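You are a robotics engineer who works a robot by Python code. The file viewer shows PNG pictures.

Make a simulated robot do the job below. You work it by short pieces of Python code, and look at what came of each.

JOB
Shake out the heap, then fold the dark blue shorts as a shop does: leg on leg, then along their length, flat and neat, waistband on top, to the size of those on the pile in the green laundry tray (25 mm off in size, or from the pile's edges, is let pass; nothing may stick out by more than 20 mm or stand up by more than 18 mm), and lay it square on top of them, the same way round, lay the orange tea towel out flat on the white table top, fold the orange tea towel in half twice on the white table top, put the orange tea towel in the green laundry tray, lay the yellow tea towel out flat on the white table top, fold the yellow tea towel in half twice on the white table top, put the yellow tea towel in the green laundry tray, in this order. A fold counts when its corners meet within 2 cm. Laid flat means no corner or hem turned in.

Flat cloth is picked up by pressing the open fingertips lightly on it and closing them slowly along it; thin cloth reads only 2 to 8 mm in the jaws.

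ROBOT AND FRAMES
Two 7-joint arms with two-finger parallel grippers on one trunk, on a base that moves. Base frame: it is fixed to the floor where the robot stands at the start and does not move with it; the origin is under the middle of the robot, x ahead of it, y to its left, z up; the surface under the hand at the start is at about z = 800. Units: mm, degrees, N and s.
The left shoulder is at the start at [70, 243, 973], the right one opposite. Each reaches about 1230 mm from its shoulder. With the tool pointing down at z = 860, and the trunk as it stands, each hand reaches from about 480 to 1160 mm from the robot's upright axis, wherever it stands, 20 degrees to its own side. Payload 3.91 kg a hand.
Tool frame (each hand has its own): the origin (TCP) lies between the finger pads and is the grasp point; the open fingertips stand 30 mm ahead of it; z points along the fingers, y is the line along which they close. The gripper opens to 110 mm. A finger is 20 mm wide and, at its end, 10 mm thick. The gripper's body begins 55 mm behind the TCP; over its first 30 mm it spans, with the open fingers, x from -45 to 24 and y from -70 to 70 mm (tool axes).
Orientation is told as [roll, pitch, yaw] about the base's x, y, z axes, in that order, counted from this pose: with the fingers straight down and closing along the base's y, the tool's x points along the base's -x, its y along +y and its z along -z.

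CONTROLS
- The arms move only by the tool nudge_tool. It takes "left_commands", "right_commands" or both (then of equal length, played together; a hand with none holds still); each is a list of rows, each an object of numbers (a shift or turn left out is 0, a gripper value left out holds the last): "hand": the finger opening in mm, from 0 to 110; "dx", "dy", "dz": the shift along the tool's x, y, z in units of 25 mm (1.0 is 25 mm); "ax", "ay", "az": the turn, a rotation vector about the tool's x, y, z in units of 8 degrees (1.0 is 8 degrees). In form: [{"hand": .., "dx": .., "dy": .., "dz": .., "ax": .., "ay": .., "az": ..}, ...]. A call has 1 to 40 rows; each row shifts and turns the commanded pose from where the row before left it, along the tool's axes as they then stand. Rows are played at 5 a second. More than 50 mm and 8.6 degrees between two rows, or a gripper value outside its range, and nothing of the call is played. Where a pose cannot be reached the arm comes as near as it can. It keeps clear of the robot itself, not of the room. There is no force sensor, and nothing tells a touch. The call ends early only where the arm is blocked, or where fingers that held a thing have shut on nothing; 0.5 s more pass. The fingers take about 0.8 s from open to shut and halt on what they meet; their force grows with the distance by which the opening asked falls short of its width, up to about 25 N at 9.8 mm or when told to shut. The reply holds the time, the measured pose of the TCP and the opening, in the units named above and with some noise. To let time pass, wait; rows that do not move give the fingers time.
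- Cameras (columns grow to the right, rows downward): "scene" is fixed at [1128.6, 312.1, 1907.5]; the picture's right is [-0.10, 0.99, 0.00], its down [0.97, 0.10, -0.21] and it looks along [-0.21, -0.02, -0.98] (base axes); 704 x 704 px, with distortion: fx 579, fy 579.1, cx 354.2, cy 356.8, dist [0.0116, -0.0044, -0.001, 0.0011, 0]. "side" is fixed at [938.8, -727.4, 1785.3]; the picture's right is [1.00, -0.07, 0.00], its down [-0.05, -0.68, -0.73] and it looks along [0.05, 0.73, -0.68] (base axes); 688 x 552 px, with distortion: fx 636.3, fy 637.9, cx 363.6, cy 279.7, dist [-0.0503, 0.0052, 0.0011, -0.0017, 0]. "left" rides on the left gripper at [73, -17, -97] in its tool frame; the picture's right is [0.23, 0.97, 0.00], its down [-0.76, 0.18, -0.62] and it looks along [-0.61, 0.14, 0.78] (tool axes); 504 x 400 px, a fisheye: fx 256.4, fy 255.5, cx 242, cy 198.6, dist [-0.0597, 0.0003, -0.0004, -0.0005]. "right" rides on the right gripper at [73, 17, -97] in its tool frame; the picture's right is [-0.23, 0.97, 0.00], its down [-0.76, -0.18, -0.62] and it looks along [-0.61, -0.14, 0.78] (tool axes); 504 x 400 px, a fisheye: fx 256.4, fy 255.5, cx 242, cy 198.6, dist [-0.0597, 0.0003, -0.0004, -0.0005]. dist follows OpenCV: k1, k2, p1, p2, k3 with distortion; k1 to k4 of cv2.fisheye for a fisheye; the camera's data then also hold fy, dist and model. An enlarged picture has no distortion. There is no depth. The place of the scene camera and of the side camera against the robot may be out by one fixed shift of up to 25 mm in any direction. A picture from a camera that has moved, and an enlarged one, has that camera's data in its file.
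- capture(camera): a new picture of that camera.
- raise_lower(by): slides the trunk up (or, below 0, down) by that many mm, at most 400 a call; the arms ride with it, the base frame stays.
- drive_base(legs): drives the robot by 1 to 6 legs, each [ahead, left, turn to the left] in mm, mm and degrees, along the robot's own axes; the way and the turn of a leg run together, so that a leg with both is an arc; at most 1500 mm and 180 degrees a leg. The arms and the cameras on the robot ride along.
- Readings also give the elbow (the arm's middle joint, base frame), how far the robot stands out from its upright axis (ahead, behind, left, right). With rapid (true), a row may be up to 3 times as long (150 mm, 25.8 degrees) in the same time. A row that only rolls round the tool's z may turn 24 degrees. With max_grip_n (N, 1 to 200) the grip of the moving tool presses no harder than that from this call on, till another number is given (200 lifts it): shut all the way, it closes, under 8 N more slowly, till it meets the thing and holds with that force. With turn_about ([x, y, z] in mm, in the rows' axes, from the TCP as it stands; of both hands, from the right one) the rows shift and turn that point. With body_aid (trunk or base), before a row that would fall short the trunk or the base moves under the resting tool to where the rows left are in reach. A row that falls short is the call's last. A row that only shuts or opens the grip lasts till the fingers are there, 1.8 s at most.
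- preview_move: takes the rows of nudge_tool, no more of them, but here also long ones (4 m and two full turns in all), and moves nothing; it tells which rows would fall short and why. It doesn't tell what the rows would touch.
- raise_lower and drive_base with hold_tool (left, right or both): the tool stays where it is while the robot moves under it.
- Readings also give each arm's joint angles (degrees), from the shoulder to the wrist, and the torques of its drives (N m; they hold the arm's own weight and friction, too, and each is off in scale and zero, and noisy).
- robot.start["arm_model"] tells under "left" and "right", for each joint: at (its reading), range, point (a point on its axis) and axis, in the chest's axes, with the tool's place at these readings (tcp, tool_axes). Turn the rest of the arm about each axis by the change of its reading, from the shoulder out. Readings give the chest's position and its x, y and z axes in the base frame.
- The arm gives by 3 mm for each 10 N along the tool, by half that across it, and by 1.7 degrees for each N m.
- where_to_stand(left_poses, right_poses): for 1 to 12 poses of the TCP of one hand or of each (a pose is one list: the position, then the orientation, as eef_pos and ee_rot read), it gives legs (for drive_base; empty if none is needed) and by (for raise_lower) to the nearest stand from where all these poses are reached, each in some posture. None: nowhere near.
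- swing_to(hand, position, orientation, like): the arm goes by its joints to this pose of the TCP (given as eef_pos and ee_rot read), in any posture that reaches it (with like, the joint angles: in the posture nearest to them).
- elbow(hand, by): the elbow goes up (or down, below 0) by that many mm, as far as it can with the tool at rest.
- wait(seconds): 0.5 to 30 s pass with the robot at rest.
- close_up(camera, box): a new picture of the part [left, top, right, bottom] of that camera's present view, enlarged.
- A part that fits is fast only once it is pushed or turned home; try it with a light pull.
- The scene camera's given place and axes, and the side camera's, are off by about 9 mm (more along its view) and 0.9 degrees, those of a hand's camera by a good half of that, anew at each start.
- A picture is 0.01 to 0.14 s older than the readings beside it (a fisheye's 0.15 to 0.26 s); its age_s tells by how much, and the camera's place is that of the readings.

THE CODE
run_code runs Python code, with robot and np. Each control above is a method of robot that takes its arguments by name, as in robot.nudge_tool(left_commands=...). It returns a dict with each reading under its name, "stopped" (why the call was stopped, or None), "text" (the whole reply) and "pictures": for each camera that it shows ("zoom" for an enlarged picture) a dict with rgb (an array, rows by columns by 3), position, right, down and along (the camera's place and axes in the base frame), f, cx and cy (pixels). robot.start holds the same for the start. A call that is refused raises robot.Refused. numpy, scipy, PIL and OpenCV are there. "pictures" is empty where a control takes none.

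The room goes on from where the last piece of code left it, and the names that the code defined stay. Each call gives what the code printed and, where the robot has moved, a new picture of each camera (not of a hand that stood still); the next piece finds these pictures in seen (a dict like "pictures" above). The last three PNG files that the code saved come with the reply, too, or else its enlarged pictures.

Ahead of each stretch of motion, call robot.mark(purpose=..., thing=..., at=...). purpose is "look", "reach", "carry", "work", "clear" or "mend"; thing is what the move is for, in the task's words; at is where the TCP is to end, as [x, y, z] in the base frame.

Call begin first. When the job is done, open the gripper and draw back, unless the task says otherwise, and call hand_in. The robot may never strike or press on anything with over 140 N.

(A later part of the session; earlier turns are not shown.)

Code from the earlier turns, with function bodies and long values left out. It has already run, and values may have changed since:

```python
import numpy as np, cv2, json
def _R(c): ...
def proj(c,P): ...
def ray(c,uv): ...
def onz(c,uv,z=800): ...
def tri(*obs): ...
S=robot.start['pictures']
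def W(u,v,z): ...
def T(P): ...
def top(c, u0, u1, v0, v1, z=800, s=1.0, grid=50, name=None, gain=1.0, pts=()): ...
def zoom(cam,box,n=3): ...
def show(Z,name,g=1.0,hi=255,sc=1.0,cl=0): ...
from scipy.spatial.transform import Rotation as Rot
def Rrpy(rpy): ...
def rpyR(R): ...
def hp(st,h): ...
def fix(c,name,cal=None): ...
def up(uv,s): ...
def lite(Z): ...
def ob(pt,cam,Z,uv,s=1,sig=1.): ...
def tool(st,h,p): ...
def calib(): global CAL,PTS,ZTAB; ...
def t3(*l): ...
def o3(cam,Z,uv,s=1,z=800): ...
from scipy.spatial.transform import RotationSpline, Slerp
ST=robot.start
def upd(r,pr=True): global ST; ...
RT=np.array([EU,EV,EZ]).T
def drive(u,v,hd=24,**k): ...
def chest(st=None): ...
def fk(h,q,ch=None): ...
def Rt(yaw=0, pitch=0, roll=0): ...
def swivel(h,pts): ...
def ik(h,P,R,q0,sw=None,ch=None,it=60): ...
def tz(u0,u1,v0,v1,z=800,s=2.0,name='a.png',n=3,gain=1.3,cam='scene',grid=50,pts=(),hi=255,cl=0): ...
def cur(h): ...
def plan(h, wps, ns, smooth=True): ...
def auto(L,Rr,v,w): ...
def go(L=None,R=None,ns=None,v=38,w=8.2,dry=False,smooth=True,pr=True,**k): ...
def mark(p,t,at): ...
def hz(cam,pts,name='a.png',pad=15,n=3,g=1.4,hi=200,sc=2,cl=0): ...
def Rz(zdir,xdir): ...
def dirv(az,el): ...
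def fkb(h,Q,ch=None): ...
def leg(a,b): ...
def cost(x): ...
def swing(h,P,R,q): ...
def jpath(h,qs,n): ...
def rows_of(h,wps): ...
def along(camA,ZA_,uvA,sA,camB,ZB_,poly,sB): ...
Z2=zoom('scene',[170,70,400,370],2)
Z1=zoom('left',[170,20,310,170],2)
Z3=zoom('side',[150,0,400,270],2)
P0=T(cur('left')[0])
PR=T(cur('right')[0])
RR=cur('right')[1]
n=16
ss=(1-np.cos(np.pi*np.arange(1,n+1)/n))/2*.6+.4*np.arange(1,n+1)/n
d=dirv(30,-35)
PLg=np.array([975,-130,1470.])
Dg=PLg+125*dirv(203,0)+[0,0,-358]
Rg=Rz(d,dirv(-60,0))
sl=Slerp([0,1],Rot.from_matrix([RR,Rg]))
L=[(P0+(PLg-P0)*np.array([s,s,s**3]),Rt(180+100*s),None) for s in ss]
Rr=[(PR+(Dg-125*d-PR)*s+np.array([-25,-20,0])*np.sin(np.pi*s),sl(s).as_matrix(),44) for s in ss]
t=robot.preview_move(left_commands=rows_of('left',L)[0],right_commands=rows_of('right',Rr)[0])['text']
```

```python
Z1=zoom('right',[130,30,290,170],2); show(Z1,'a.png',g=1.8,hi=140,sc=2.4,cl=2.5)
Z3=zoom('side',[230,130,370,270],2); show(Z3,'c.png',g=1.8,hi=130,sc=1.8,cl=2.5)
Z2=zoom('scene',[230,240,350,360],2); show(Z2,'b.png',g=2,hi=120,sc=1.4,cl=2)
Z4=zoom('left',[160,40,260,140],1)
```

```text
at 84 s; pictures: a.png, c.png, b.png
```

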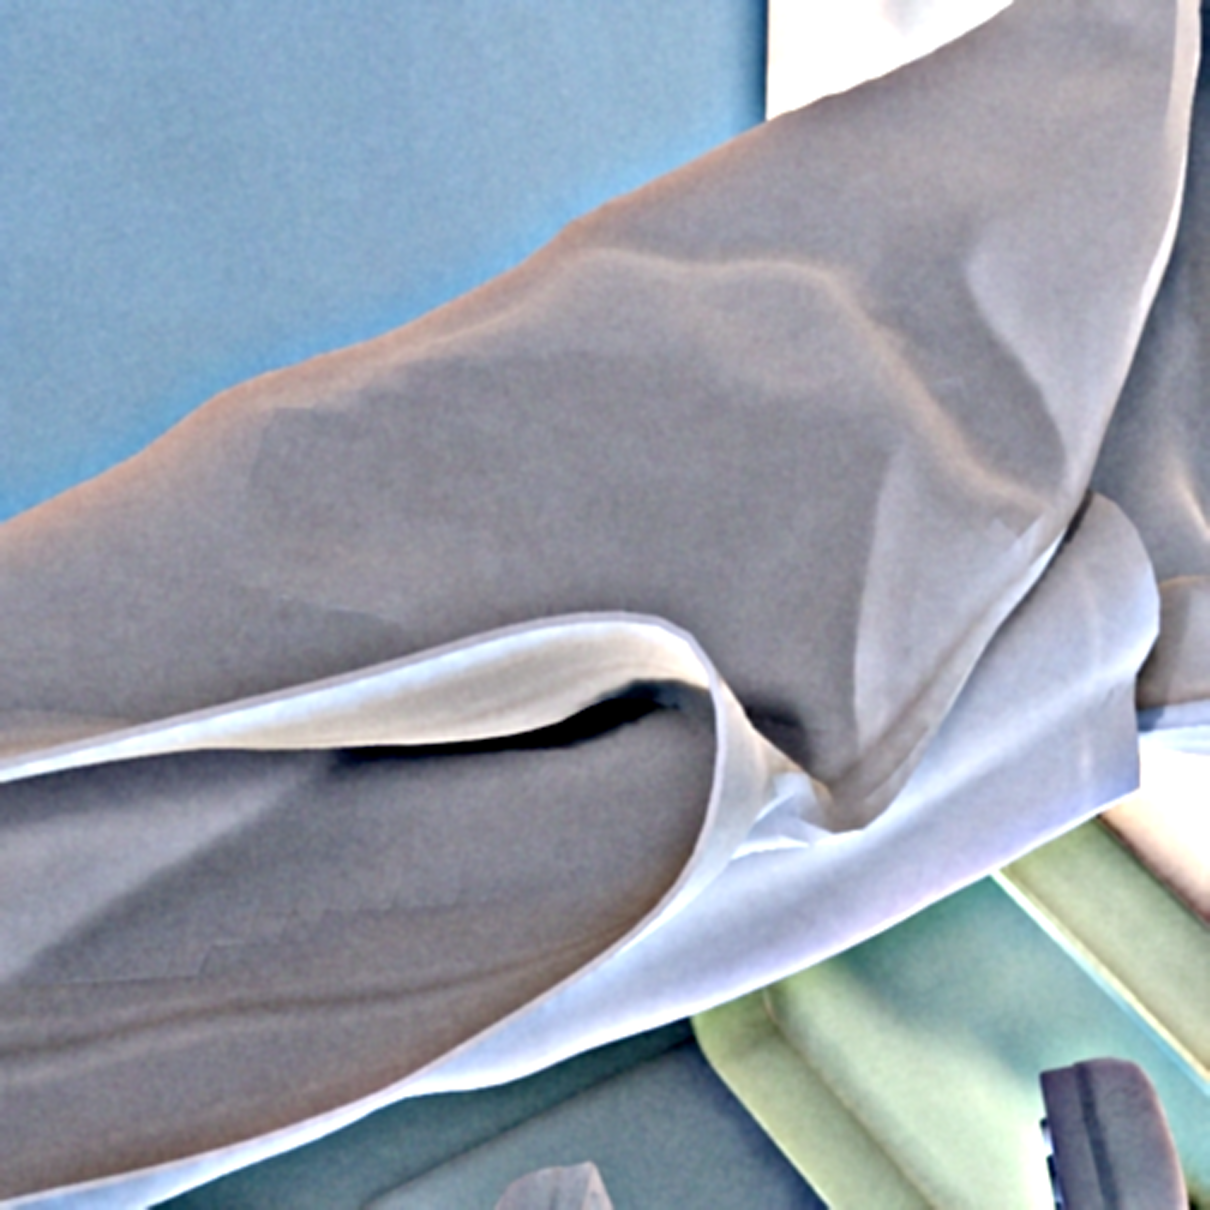

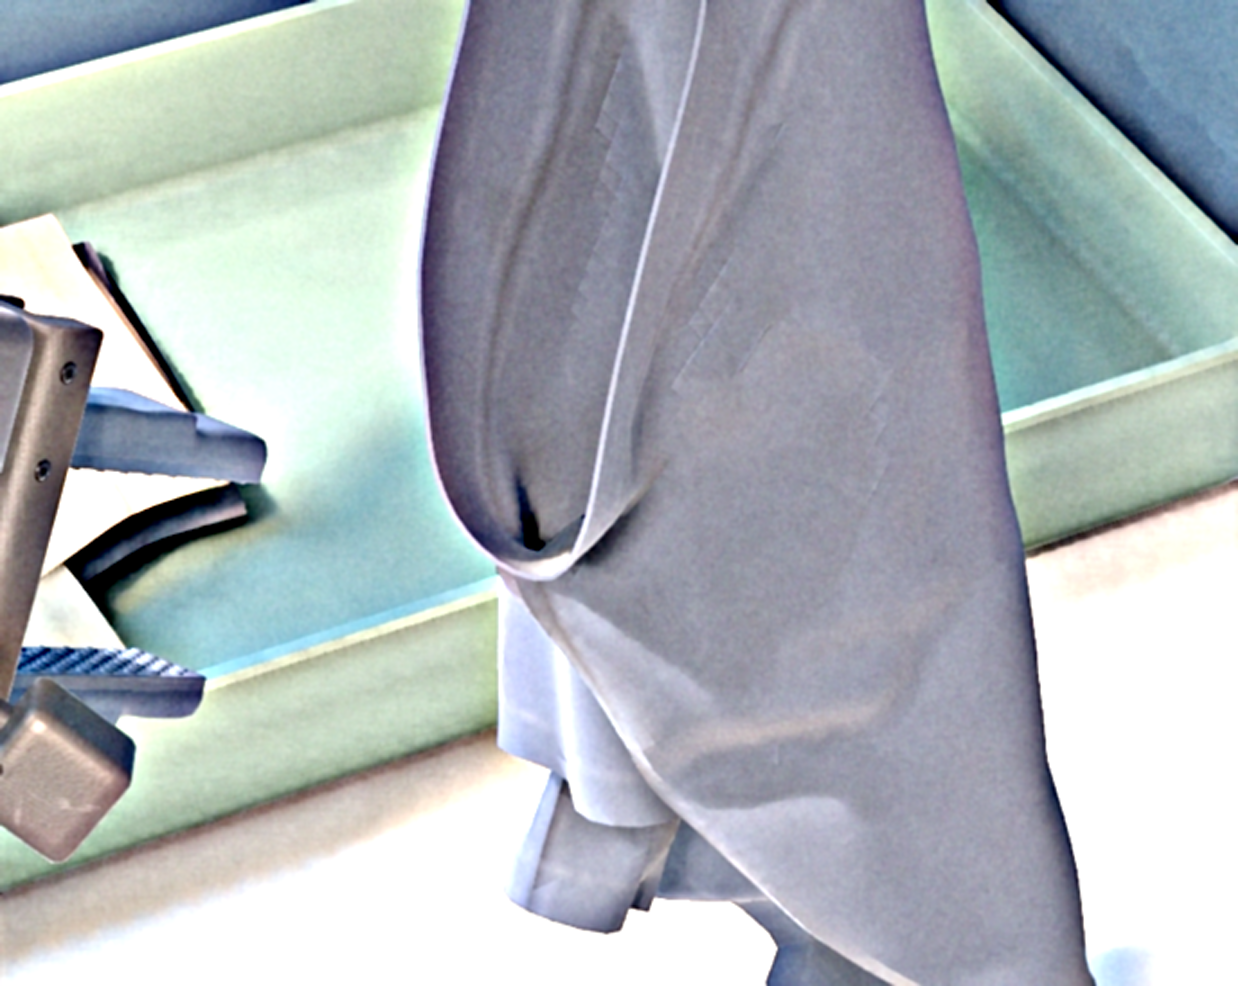

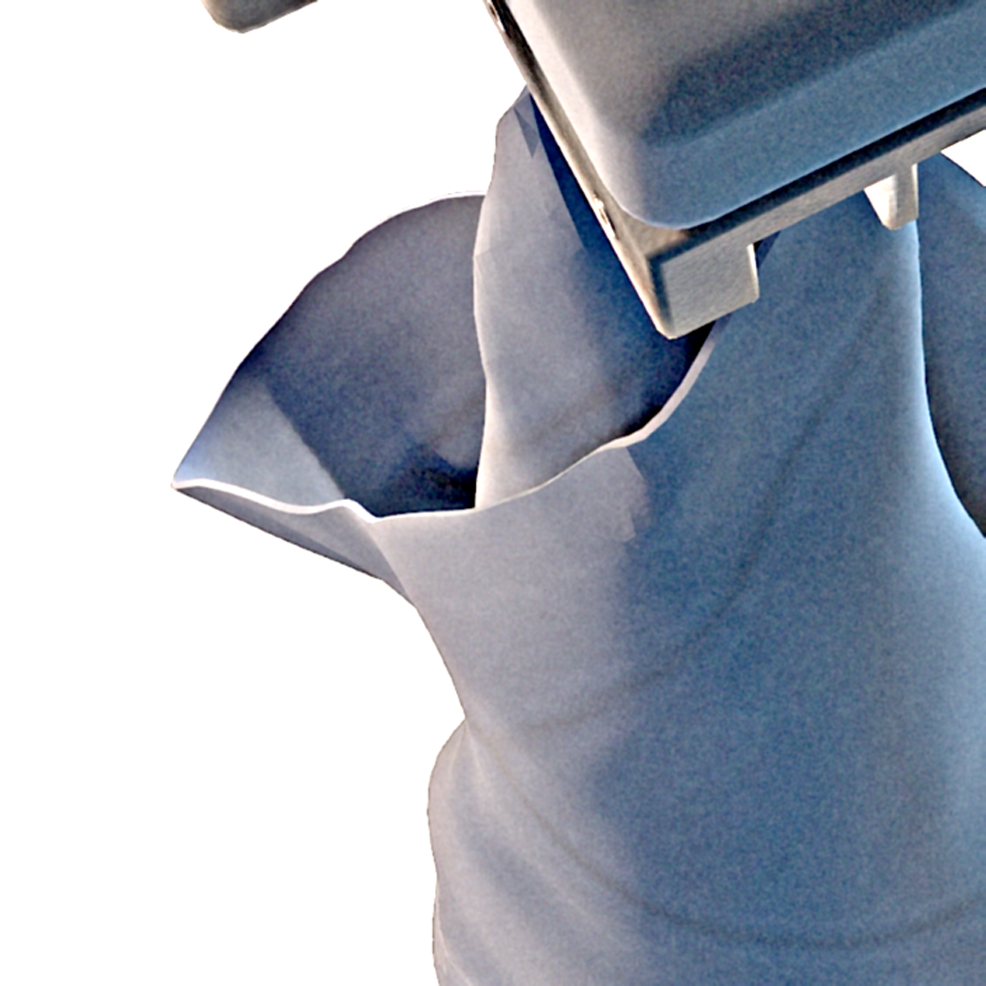

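```python
ps=[(422,300),(430,440),(455,510),(490,555),(520,575),(545,580),(570,565),(588,520),(610,390)]
pc=[(480,193),(400,213),(320,275),(245,360),(205,430),(176,485),(230,492),(300,512),(350,503)]
for p in [(600,612),(680,632),(712,690),(720,760),(705,840),(660,915),(560,985)]:
    print(p,along('right',Z1,p,2.4,'side',Z3,ps,1.8),along('right',Z1,p,2.4,'scene',Z2,pc,1.4))
for p in [(790,778),(835,815),(1050,530)]:
    print(p,along('right',Z1,p,2.4,'side',Z3,[(495,560),(520,590),(560,650),(650,770),(700,830)],1.8))
Z5=zoom('right',[190,70,250,130],2); show(Z5,'a.png',g=1.6,hi=150,sc=2,cl=3)
print(proj(fix(Z5,'right'),W(*along('right',Z1,(720,760),2.4,'side',Z3,ps,1.8)[0]))*2)
```

```text
(600, 612) (array([ 861.3, -235.6, 1149.7]), 0.0, array([518., 573.])) (array([ 887.5, -213.5, 1135.5]), 0.0, array([178., 485.]))
(680, 632) (array([ 873.2, -218.4, 1132. ]), 0.0, array([541., 579.])) (array([ 887. , -206.1, 1123.3]), 0.0, array([230., 492.]))
(712, 690) (array([ 870.8, -210. , 1128.7]), 0.0, array([519., 574.])) (array([ 875., -206., 1126.]), 0.0, array([208., 424.]))
(720, 760) (array([ 867.4, -201.5, 1129.8]), 0.0, array([491., 556.])) (array([ 869.3, -199.3, 1128.6]), 0.1, array([235., 378.]))
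(705, 840) (array([ 865.2, -191. , 1134. ]), 0.1, array([464., 521.])) (array([ 865.2, -190.9, 1134. ]), 0.0, array([270., 332.]))
(660, 915) (array([ 864.4, -181.5, 1142.7]), 0.0, array([441., 472.])) (array([ 863.5, -182.5, 1143.2]), 0.1, array([308., 289.]))
(560, 985) (array([ 864.2, -177.7, 1160.1]), 0.2, array([428., 405.])) (array([ 866.2, -174.7, 1159.3]), 0.1, array([343., 257.]))
(790, 778) (array([ 876. , -183. , 1111.2]), 0.0, array([500., 566.]))
(835, 815) (array([ 882.5, -162.9, 1096.3]), 0.1, array([497., 562.]))
(1050, 530) (array([ 915.9, -169.9, 1020.4]), 0.3, array([650., 770.]))
[486.6934402  581.48091909]
at 84 s; pictures: a.png
```

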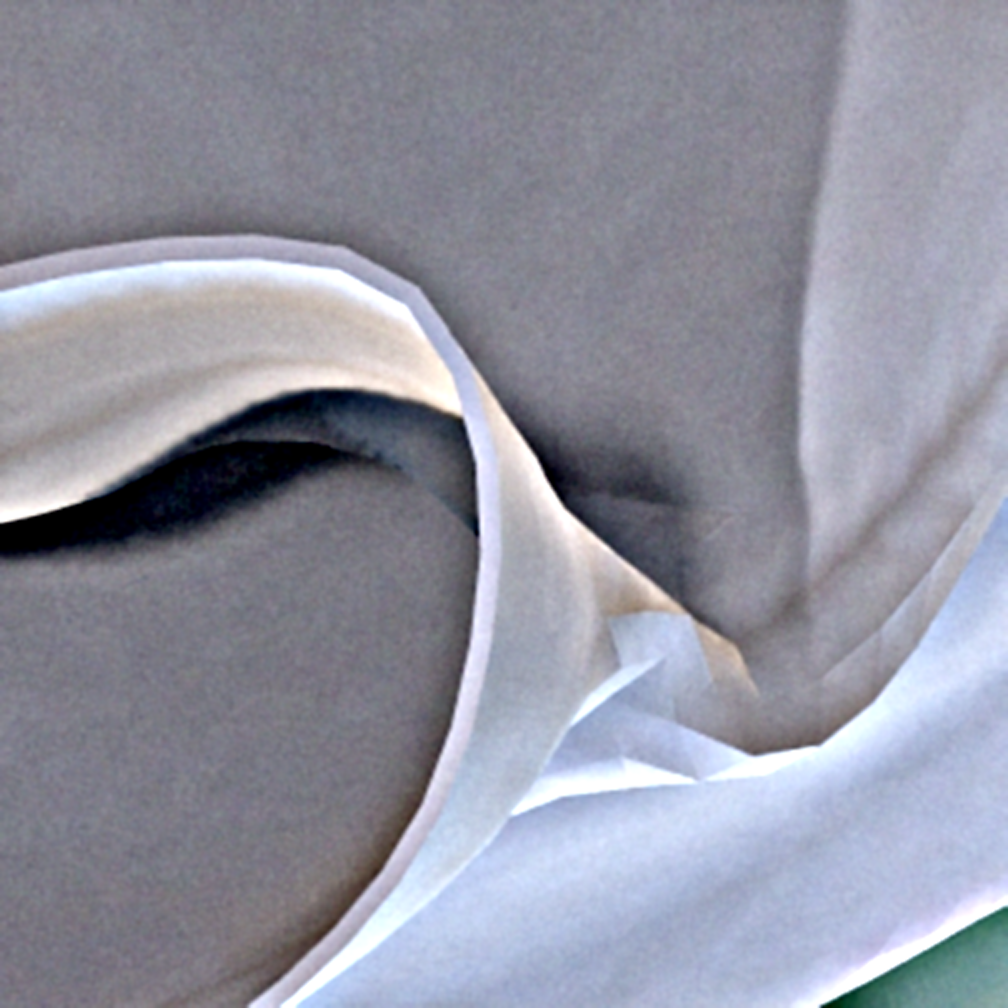

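```python
pl=[(490,400),(500,490),(520,540),(540,550),(570,530),(620,470)]
for p in [(560,510),(595,600),(570,725),(510,820),(330,388)]: print(p,along('right',Z5,p,2,'side',Z3,pl,1.8))
E=np.array([872,-208,1127.]); c=fix(Z5,'right')
for az in (30,45,60):
    print(az,[(el,(proj(c,W(*(E+40*dirv(az,el))))*2).round().tolist(),(proj(fix(Z3,'side'),W(*(E+40*dirv(az,el))))*1.8).round().tolist()) for el in(-20,-35,-50)])
```

```text
(560, 510) (array([ 886.9, -183.5, 1111.4]), 0.9, array([540., 550.]))
(595, 600) (array([ 888. , -174.1, 1107. ]), 0.0, array([532., 546.]))
(570, 725) (array([ 886.7, -165.1, 1109.9]), 0.0, array([512., 519.]))
(510, 820) (array([ 886.6, -159. , 1115.1]), 0.1, array([500., 490.]))
(330, 388) (array([ 876.4, -210.5, 1134.4]), 0.0, array([539., 550.]))
30 [(-20, [380.0, 303.0], [616.0, 538.0]), (-35, [530.0, 260.0], [607.0, 578.0]), (-50, [678.0, 226.0], [592.0, 618.0])]
45 [(-20, [432.0, 453.0], [580.0, 528.0]), (-35, [573.0, 392.0], [576.0, 570.0]), (-50, [710.0, 332.0], [569.0, 611.0])]
60 [(-20, [497.0, 592.0], [542.0, 525.0]), (-35, [628.0, 515.0], [543.0, 567.0]), (-50, [753.0, 431.0], [542.0, 609.0])]
at 84 s; pictures: none, as the robot has not moved
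```

```python
d=dirv(55,-28); Rg=Rz(d,dirv(-35,0))
mark('reach','dark blue shorts',E-4*d)
r=go(R=[(E-52*d,Rg,30)],v=24,w=6)
Z1=zoom('right',[150,60,310,220],1); show(Z1,'a.png',g=1.8,hi=140,sc=2,cl=2)
Z3=zoom('side',[230,150,350,250],1); show(Z3,'c.png',g=1.8,hi=130,sc=1.5,cl=2)
print(proj(fix(Z1,'right'),W(*E))*2,proj(fix(Z3,'side'),W(*E))*1.5)
for k in(0,22,48): print(k,[(proj(fix(Z1,'right'),tool(ST,'right',(0,y,30+k)))*2).round() for y in(-15,0,15)])
```

```text
left [ 973.4 -130.4 1470.5] rpy(table) [  0.2   0.2 -80.1] gap 2.2 q [ 136   27 -118   73  -52   98  139] elb [ 559.  157. 1570.]
right [ 848.2 -245.9 1149.2] rpy(table) [-61.9   0.  145. ] gap 30.3 q [ 128   30 -132  123   10  -18   20] elb [ 594. -787. 1503.]
base [ 127. -300.] 24.2 chest z 1222.9 t 86.3
[549.43104113 676.90843292] [482.04724363 504.16156534]
0 [array([424., 772.]), array([553., 747.]), array([685., 721.])]
22 [array([441., 674.]), array([557., 650.]), array([675., 626.])]
48 [array([457., 581.]), array([560., 559.]), array([666., 536.])]
at 87 s; pictures: scene, right, side, a.png, c.png
```

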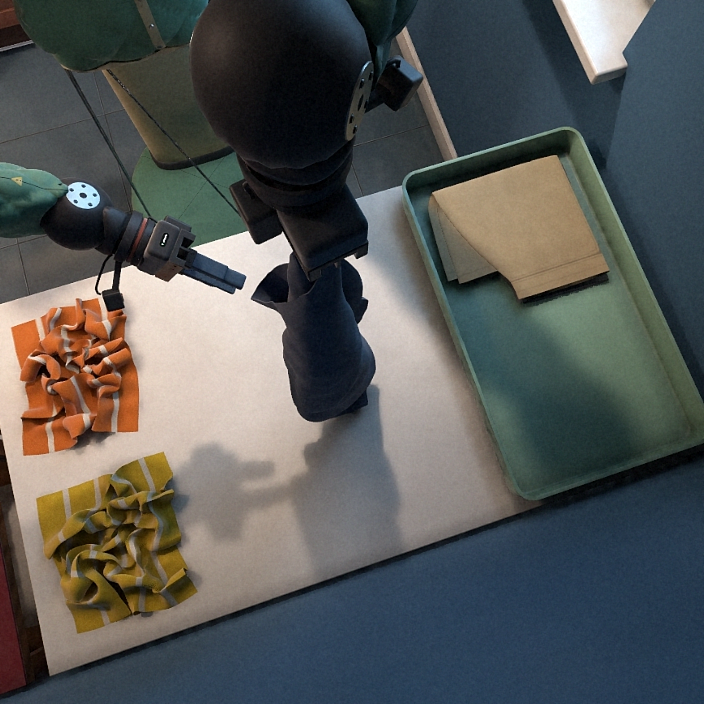

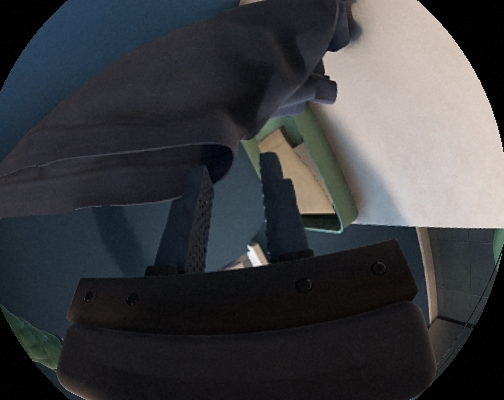

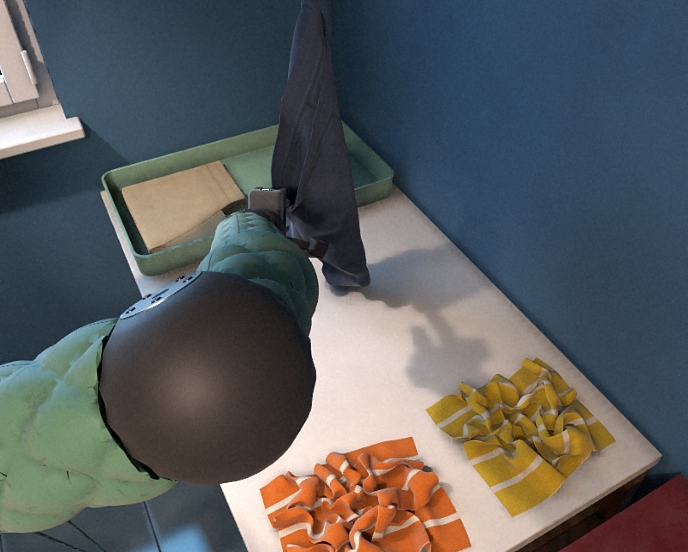

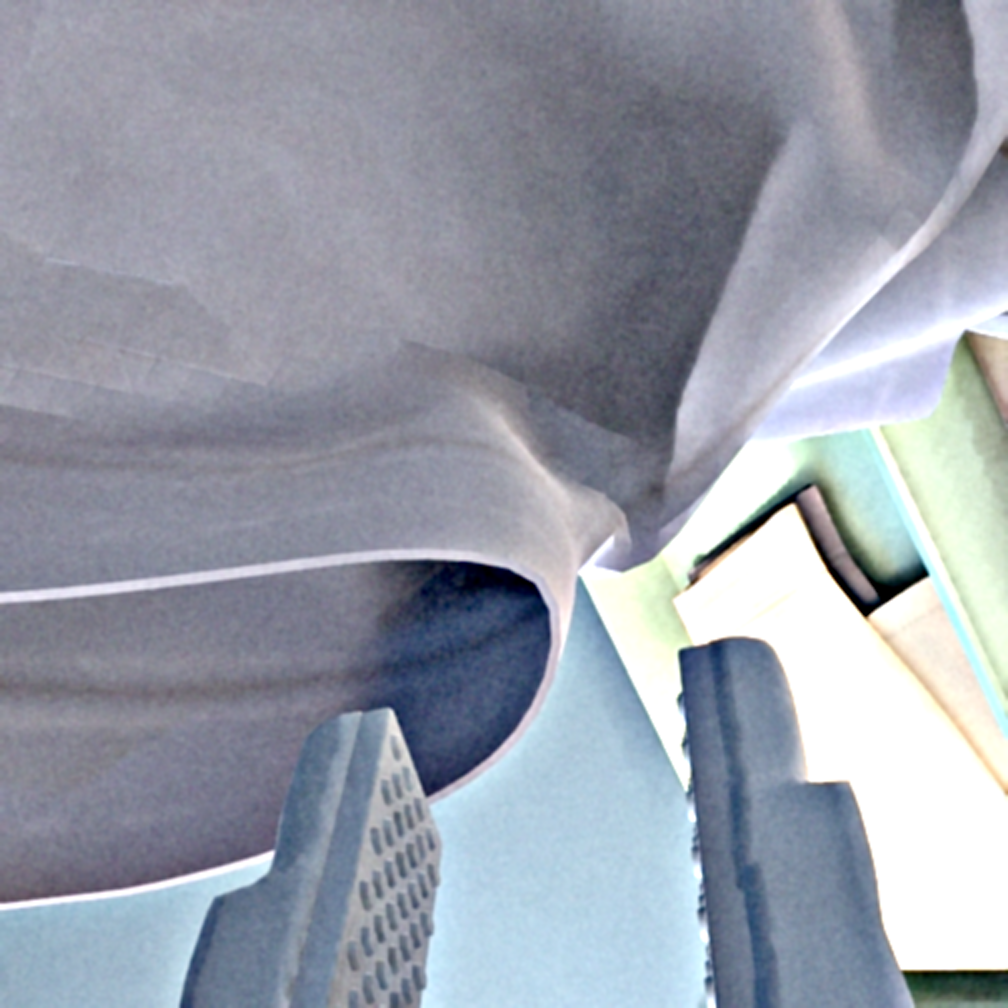

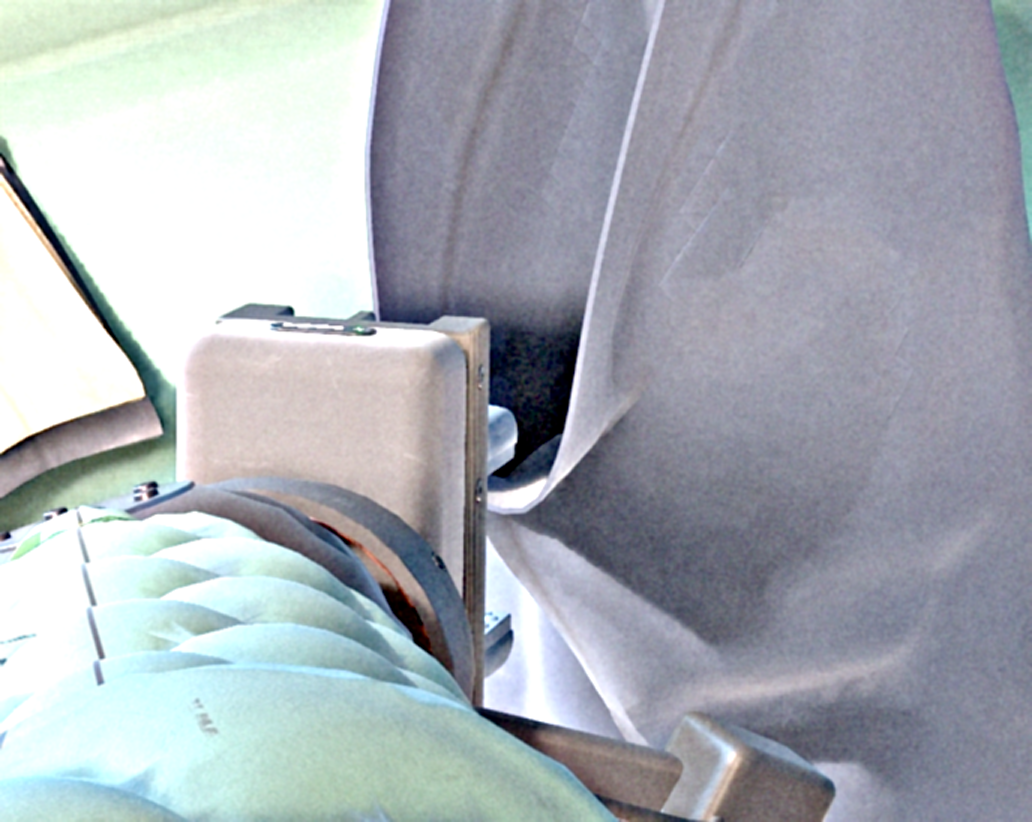

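```python
r=go(R=[(E-1*d+2*dirv(-35,0),Rg,30),(None,None,0),(None,None,0)],ns=[4,4,1])
Z1=zoom('right',[150,60,310,220],1); show(Z1,'a.png',g=1.8,hi=140,sc=1.5,cl=2)
```

```text
left [ 972.7 -129.4 1470.7] rpy(table) [  0.2   0.2 -80.1] gap 2.2 q [ 136   27 -118   73  -52   98  139] elb [ 558.  158. 1570.]
right [ 874.5 -210.9 1126.4] rpy(table) [-62.   -0.3 145.1] gap 2.2 q [ 124   26 -130  118   10  -19   20] elb [ 628. -756. 1480.]
base [ 127. -300.] 24.2 chest z 1222.9 t 91.1
at 91 s; pictures: scene, right, side, a.png
```

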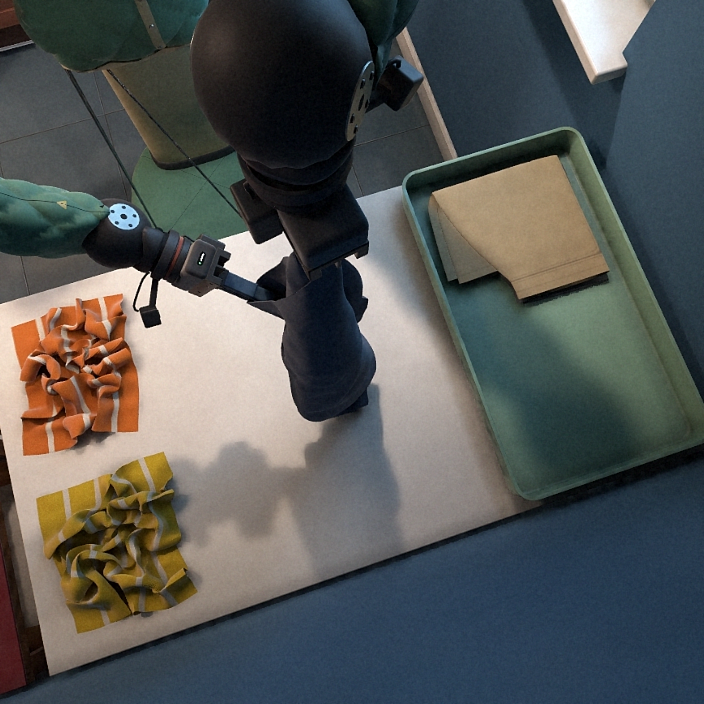

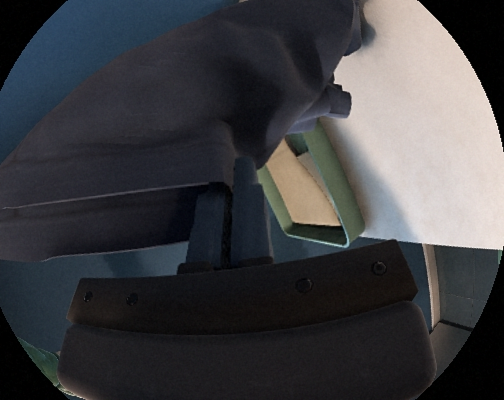

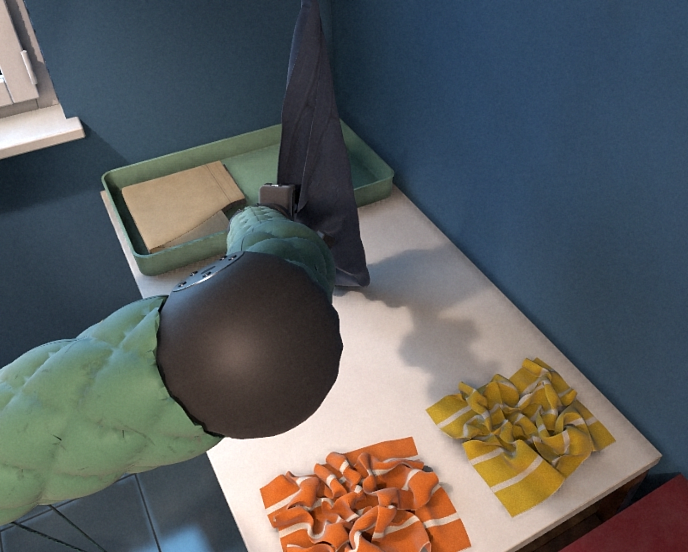

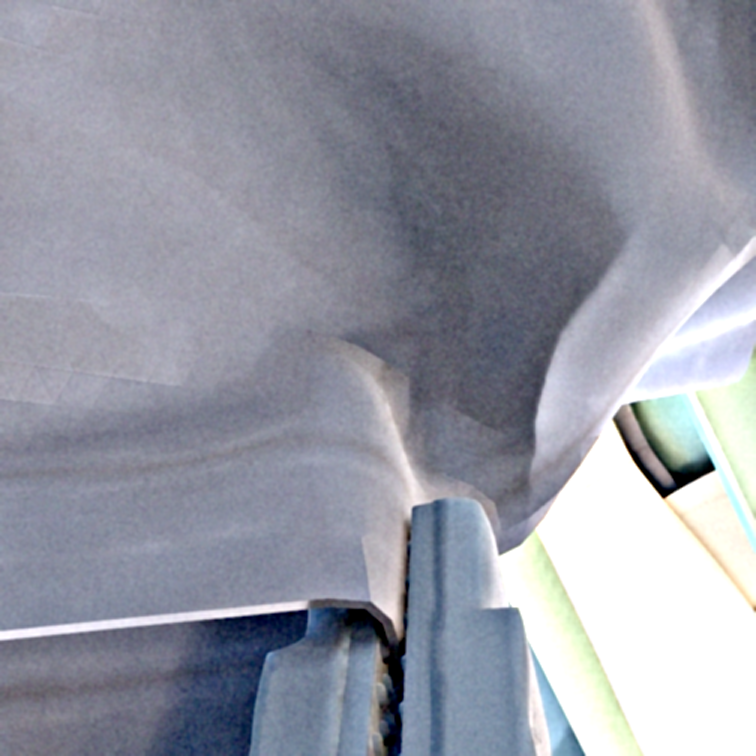

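```python
def ease(n,k=.7): x=np.arange(1,n+1)/n; return (1-np.cos(np.pi*x))/2*k+(1-k)*x
n=18; ss=ease(n,.55); PL,RL,_=cur('left'); PR,RR,_=cur('right'); aL=T(PL+16*RL[:,2]); aR=T(PR+16*RR[:,2])
Rg=Rt(180,12); bL=np.array([950,5,1385.]); rel0=aR-aL; rel1=np.array([0,-340,0.]); sL=Slerp([0,1],Rot.from_matrix([RL,Rg])); sR=Slerp([0,1],Rot.from_matrix([RR,Rg]))
L=[];Rr=[]
for s in ss:
    rl=sL(s).as_matrix(); rr=sR(s).as_matrix(); pl=aL+(bL-aL)*np.array([s,s,s*s]); rel=rel0+(rel1-rel0)*s; rel*=(np.linalg.norm(rel0)*(1-s)+340*s-25*np.sin(np.pi*s))/np.linalg.norm(rel)
    L.append((pl-16*T(rl[:,2]),rl,None)); Rr.append((pl+rel-16*T(rr[:,2]),rr,None))
def run(L,Rr,chk=True,**k):
    a={}
    for h,w in(('left',L),('right',Rr)):
        if w: a[h+'_commands'],ms,mw=rows_of(h,w); print(h,'max row',round(ms,1),round(mw,1))
    n=len(L or Rr)
    if chk and n<=40:
        t=robot.preview_move(**a)['text']
        if 'every row' not in t: print(t); return None
    return go(L=L,R=Rr,ns=[1]*n,smooth=False,**k)
mark('work','dark blue shorts',Rr[-1][0])
r=run(L,Rr)
```

```text
left max row 11.6 7.3
right max row 28.6 4.9
left [ 944.5    5.8 1402. ] rpy(table) [-1.000e-01  1.180e+01 -1.798e+02] gap 2.2 q [ 130   46 -108   90  -71   93   42] elb [ 513.  308. 1475.]
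right [ 948.3 -336.  1399.3] rpy(table) [ -0.5  11.8 179.8] gap 2.2 q [ 142   19 -127   86  -50   75   49] elb [ 538. -692. 1620.]
base [ 127. -300.] 24.3 chest z 1222.1 t 96.2
at 96 s; pictures: scene, right, left, side
```

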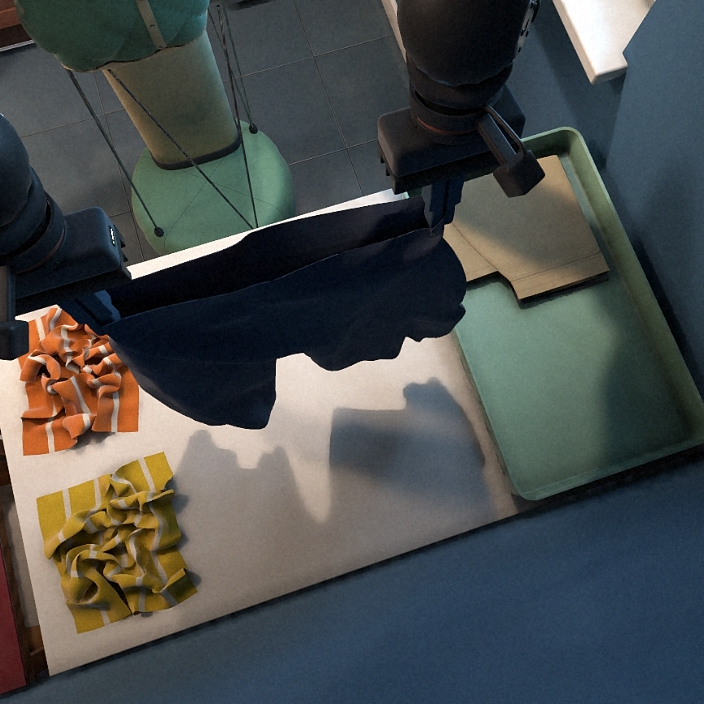

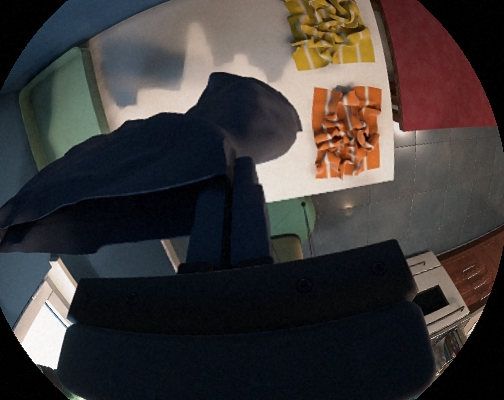

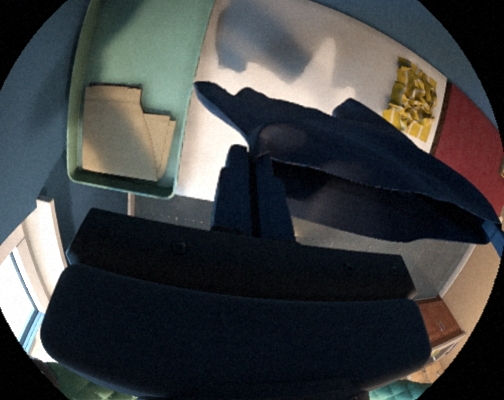

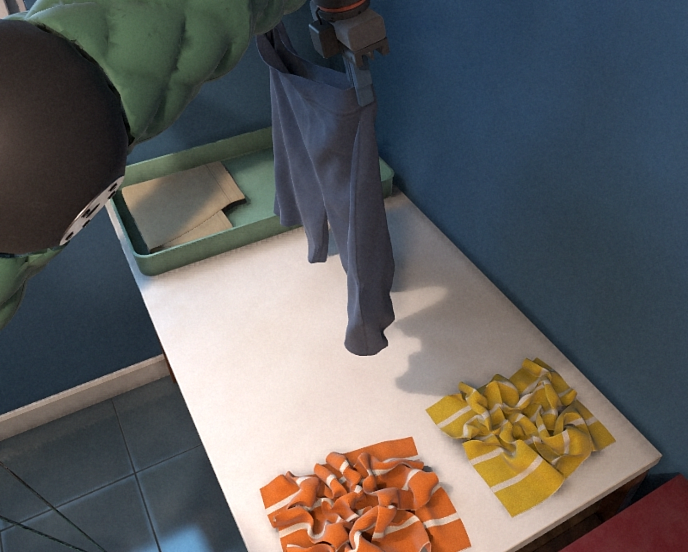

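```python
Z2=zoom('scene',[80,110,490,480],2); show(Z2,'a.png',g=2.2,hi=110,sc=1.8,cl=1.8)
Z3=zoom('side',[150,20,500,370],1); show(Z3,'c.png',g=1.7,hi=140,sc=2,cl=2)
Z1=zoom('left',[180,50,500,260],2); show(Z1,'b.png',g=2.2,hi=110,sc=2,cl=1.5)
```

```text
at 101 s; pictures: a.png, c.png, b.png
```

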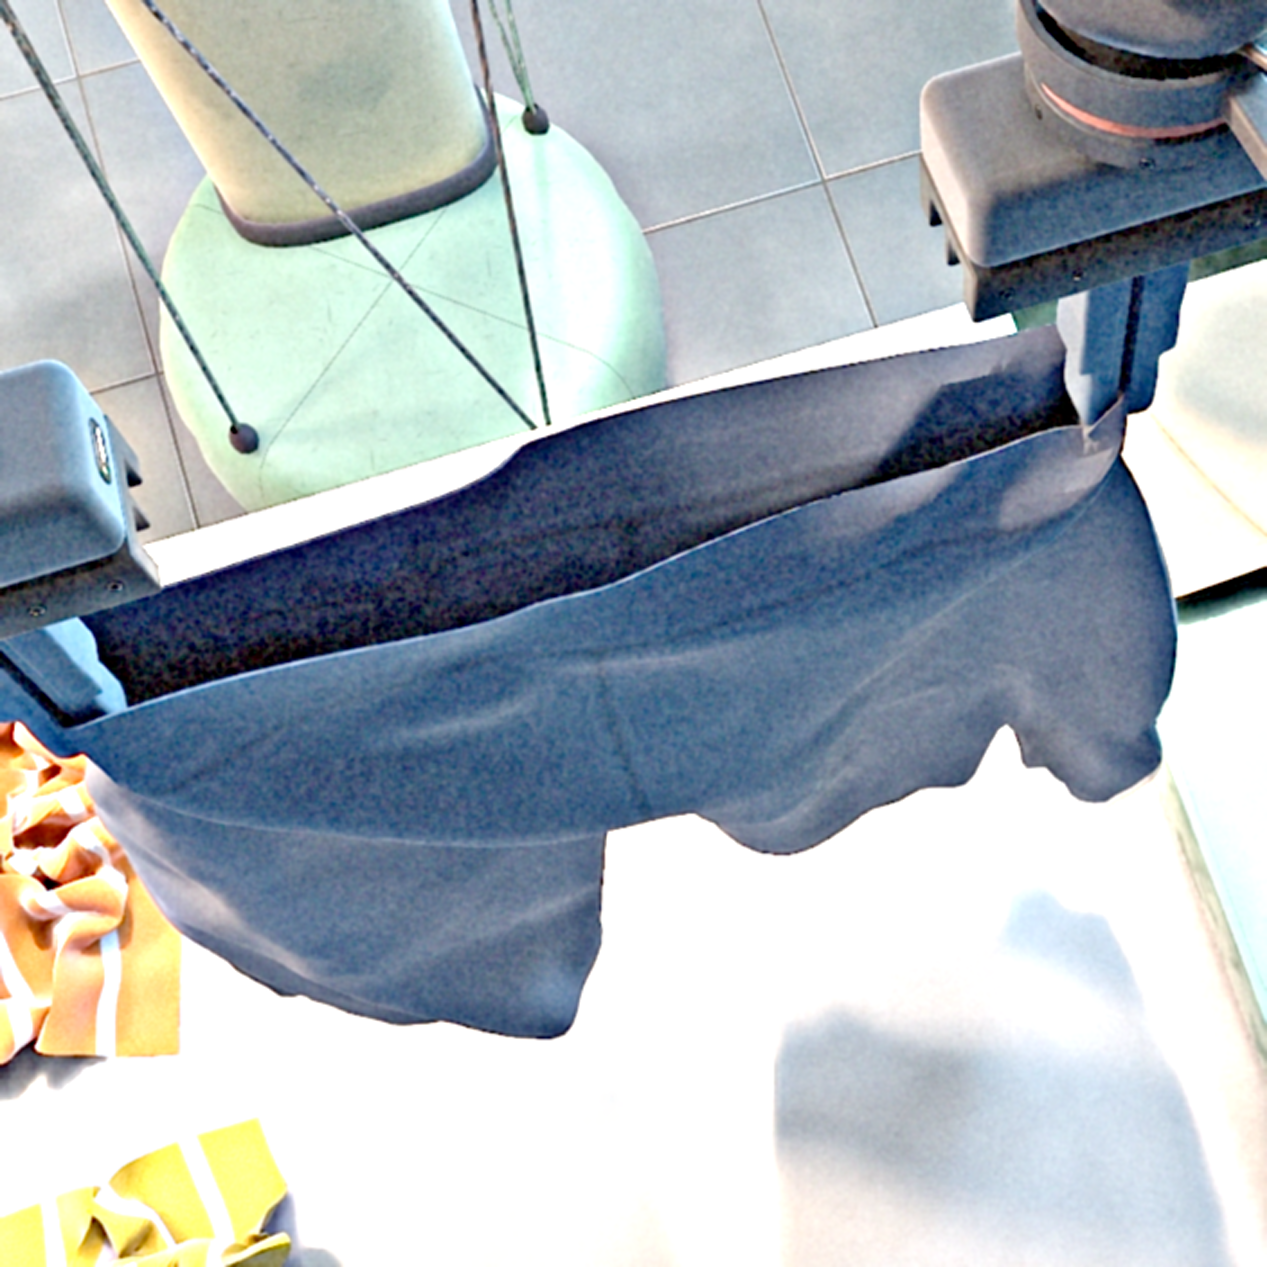

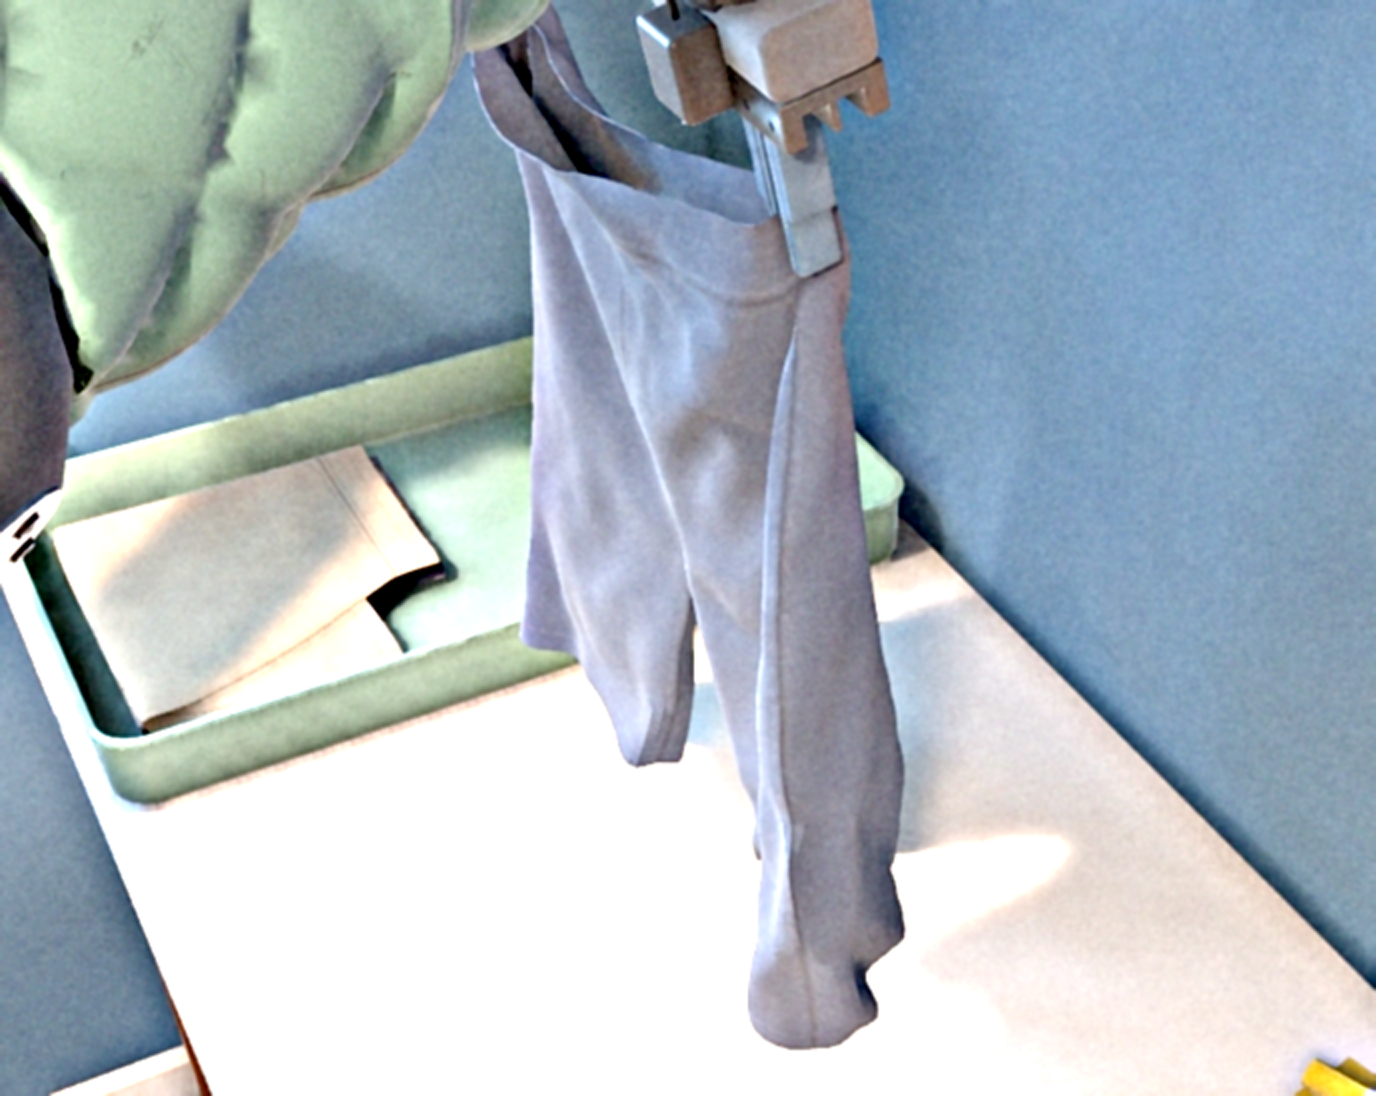

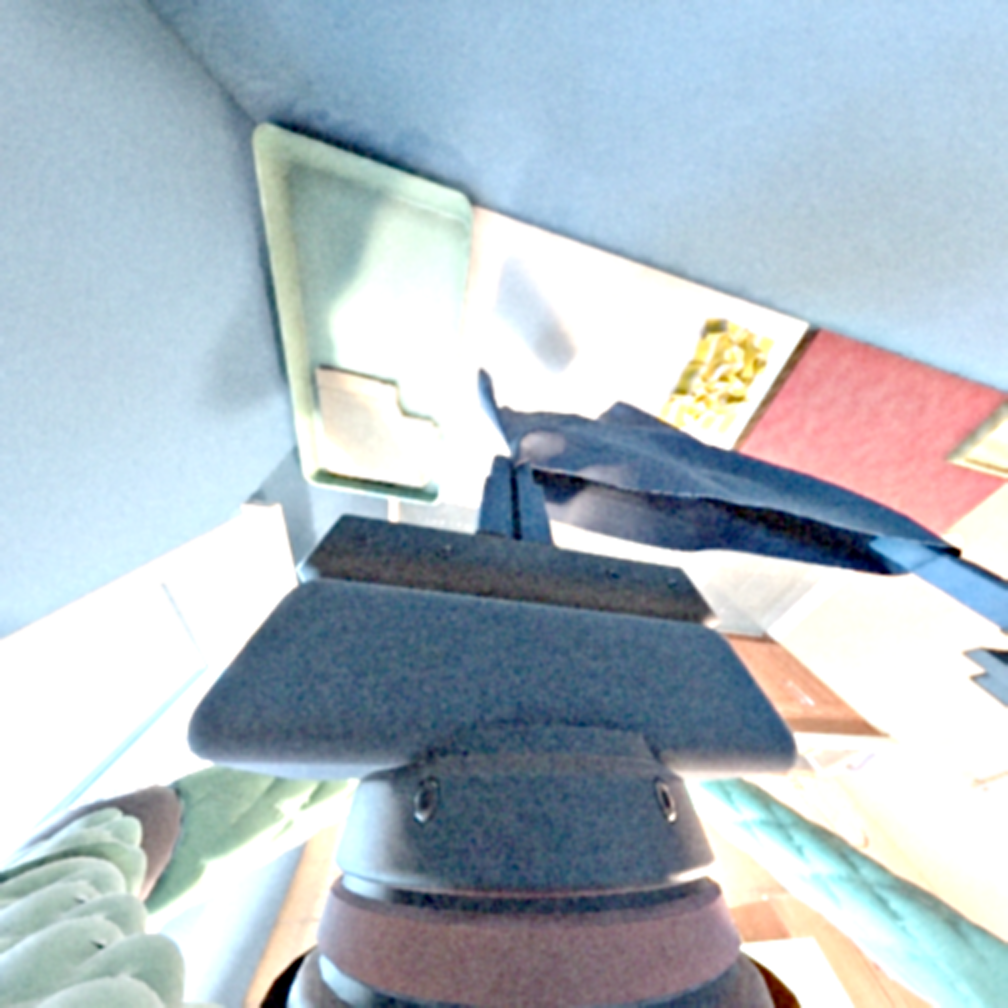

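```python
calib()
print('edge',[o3('scene',S['scene'],p,1,800) for p in [(0,303),(200,245),(400,187)]])
def chb(u,v,hd,z):
    C=Rot.from_euler('z',24+hd,degrees=True).as_matrix(); return W(u,v,z)+C@[10,0,0],C
def Rroll(pitch,ang,az=0):
    # fingers pitched forward, camera on top, then rolled about the fingers' own axis
    return RT@Rot.from_euler('z',az,degrees=True).as_matrix()@RT.T@Rt(180,pitch)@Rot.from_euler('z',ang,degrees=True).as_matrix()
def chk(base,h,poses,sws=(50,80)):
    for sw in sws:
        q=np.array(ST[h+'_joint angles']); out=[]
        for p,R in poses:
            q,e,pts=ik(h,W(*p),R,q,sw,chb(*base)); out.append((q.round().astype(int).tolist(),round(e,2),T(pts[3]).round().astype(int).tolist()))
        for o in out: print('  ',h,sw,o)
for base in [(127,-300,0,1222),(100,-330,22,1222)]:
    print(base)
    chk(base,'left',[((605,12,822),Rroll(60,0)),((605,-165,990),Rroll(60,90)),((605,-342,825),Rroll(60,180))],(70,))
    chk(base,'right',[((605,-342,822),Rroll(60,0)),((1055,100,830),Rt(180,10,20)),((1055,-440,830),Rt(180,0,-20))],(70,))
```

```text
scene [ 4.  15.   4.9] [ 0.55  0.08 -0.02]
side [ 5.7 29.3 -0.4] [-0.5   0.09 -0.76]
left [-2.2  1.4 -7.5] [-0.24  0.18 -0.47]
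right [ 4.6 -6.5 -4.5] [ 0.34 -0.02  0.2 ]
shift [ 4.4 18.7  2. ] z flat cloth 801.0 +- 1.4 cost 19.9
[0.2 0.1 0.1 0.1 0.  0.8 0.  0.1 0.2 0.4 0.1 0.1 0.  0.  0.2 0.4 0.2 0.1
 0.1 0.  0.  1.9 0.1 0.1 0.9 0.  0.4 0.1 0.  0.  0.  0.4 0.9 0.1 0.6 0.1
 0.1 1.2 0.1 0.1 0.5 0.6 0.9 0.  0.6 0.  0.1 0.  0.  0.  0.  0.  0.4 0.1
 0.1 9.1 0.5]
A [1070.4 -235.3  808.2]
B [1020.6 -303.6  805.8]
C [1054.9 -139.8  810.9]
crotch [ 883.8 -121.4  884.3]
oFL [ 953.4 -513.4  800.6]
oFR [ 930.5 -728.   800.6]
oNL [ 676.7 -477.8  801.4]
oNR [ 677.  -701.7  800.8]
pFR [672.5 178.1 827.4]
pH1 [871.  165.9 822.4]
pWL [939.1 456.  829.1]
pWR [938.3 265.2 826.1]
yFL [1266.7 -479.2  801. ]
yFR [1268.  -697.5  801. ]
yNL [1005.3 -476.6  800.8]
yNR [1015.5 -721.   801.6]
edge [array([ 621. , -712.9,  800. ]), array([ 623.1, -303.7,  800. ]), array([626.3, 127.9, 800. ])]
(127, -300, 0, 1222)
   left 70 ([70, 74, -125, 144, -164, 77, 107], np.float64(0.81), [359, 454, 1144])
   left 70 ([100, 40, -129, 144, -164, 102, 32], np.float64(0.41), [627, 269, 1276])
   left 70 ([86, 7, -133, 133, -164, 109, -41], np.float64(0.0), [735, -20, 1166])
   right 70 ([85, 18, -136, 139, -164, 108, 135], np.float64(0.22), [714, -689, 1153])
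   right 70 ([81, -23, -115, 26, -66, 52, 47], np.float64(0.01), [674, -300, 1137])
   right 70 ([88, 20, -114, 69, -95, 82, 51], np.float64(0.0), [717, -693, 1198])
(100, -330, 22, 1222)
   left 70 ([85, 48, -130, 135, -164, 65, 107], np.float64(0.58), [286, 418, 1171])
   left 70 ([99, 25, -121, 143, -164, 85, 24], np.float64(0.05), [465, 291, 1289])
   left 70 ([87, -4, -129, 126, -164, 95, -52], np.float64(0.1), [596, 59, 1176])
   right 70 ([82, 36, -138, 143, -164, 115, 141], np.float64(0.21), [780, -637, 1137])
   right 70 ([85, 8, -113, 50, -77, 48, 64], np.float64(0.0), [770, -364, 1171])
   right 70 ([90, 47, -115, 81, -97, 82, 58], np.float64(0.0), [761, -726, 1211])
at 101 s; pictures: none, as the robot has not moved
```

```python
for base in [(70,-310,22,1270),(90,-340,28,1290),(40,-280,18,1222)]:
    print(base)
    chk(base,'left',[((1130,12,1270),Rt(180,20)),((605,12,826),Rroll(35,0)),((605,-165,990),Rroll(35,90)),((605,-342,830),Rroll(35,180))],(70,))
    chk(base,'right',[((1130,-342,1270),Rt(180,20)),((605,-342,826),Rroll(35,0)),((1055,100,830),Rt(180,10,20)),((1055,-440,830),Rt(180,0,-20))],(70,))
```

```text
(70, -310, 22, 1270)
   left 70 ([102, -9, -106, 19, -71, 76, 6], np.float64(0.0), [569, 24, 1380])
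   left 70 ([87, 41, -126, 126, -156, 56, 92], np.float64(0.0), [319, 407, 1233])
   left 70 ([100, 22, -117, 133, -136, 70, 13], np.float64(0.0), [452, 290, 1349])
   left 70 ([88, -3, -124, 117, -144, 74, -62], np.float64(0.0), [566, 84, 1239])
   right 70 ([119, 43, -120, 74, -82, 74, 50], np.float64(0.0), [702, -686, 1460])
   right 70 ([84, 49, -132, 140, -159, 87, 131], np.float64(0.0), [718, -727, 1212])
   right 70 ([81, 6, -113, 41, -73, 46, 56], np.float64(0.0), [730, -331, 1181])
   right 70 ([85, 45, -113, 73, -99, 80, 53], np.float64(0.0), [733, -693, 1224])
(90, -340, 28, 1290)
   left 70 ([100, -18, -106, 8, -69, 77, -2], np.float64(0.09), [571, -39, 1373])
   left 70 ([-66, -23, -147, 2, 70, 115, -34], np.float64(5.35), [-259, -511, 1116])
   left 70 ([-66, -23, -147, 2, 67, 115, 172], np.float64(4.91), [-259, -511, 1116])
   left 70 ([-66, -23, -147, 2, 106, 112, 172], np.float64(4.37), [-259, -511, 1116])
   right 70 ([123, 50, -126, 82, -84, 73, 56], np.float64(0.0), [735, -717, 1480])
   right 70 ([81, 49, -133, 140, -160, 91, 137], np.float64(0.0), [775, -689, 1211])
   right 70 ([81, 13, -113, 48, -78, 44, 63], np.float64(0.0), [773, -352, 1200])
   right 70 ([83, 52, -112, 79, -100, 79, 59], np.float64(0.0), [769, -715, 1239])
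(40, -280, 18, 1222)
   left 70 ([106, -13, -147, 8, 5, 80, 1], np.float64(1.41), [561, -7, 1339])
   left 70 ([-66, -23, -147, 2, 115, 97, 172], np.float64(4.58), [-333, -388, 1048])
   left 70 ([-66, -23, -147, 2, 112, 101, 172], np.float64(4.82), [-333, -388, 1048])
   left 70 ([-66, -23, -147, 2, 101, 68, 172], np.float64(5.05), [-333, -388, 1048])
   right 70 ([117, 36, -117, 64, -79, 76, 42], np.float64(0.0), [663, -639, 1422])
   right 70 ([91, 51, -130, 141, -154, 83, 123], np.float64(0.0), [649, -762, 1206])
   right 70 ([83, 2, -112, 35, -69, 50, 49], np.float64(0.0), [687, -307, 1150])
   right 70 ([88, 41, -113, 67, -96, 82, 47], np.float64(0.0), [693, -666, 1196])
at 101 s; pictures: none, as the robot has not moved
```

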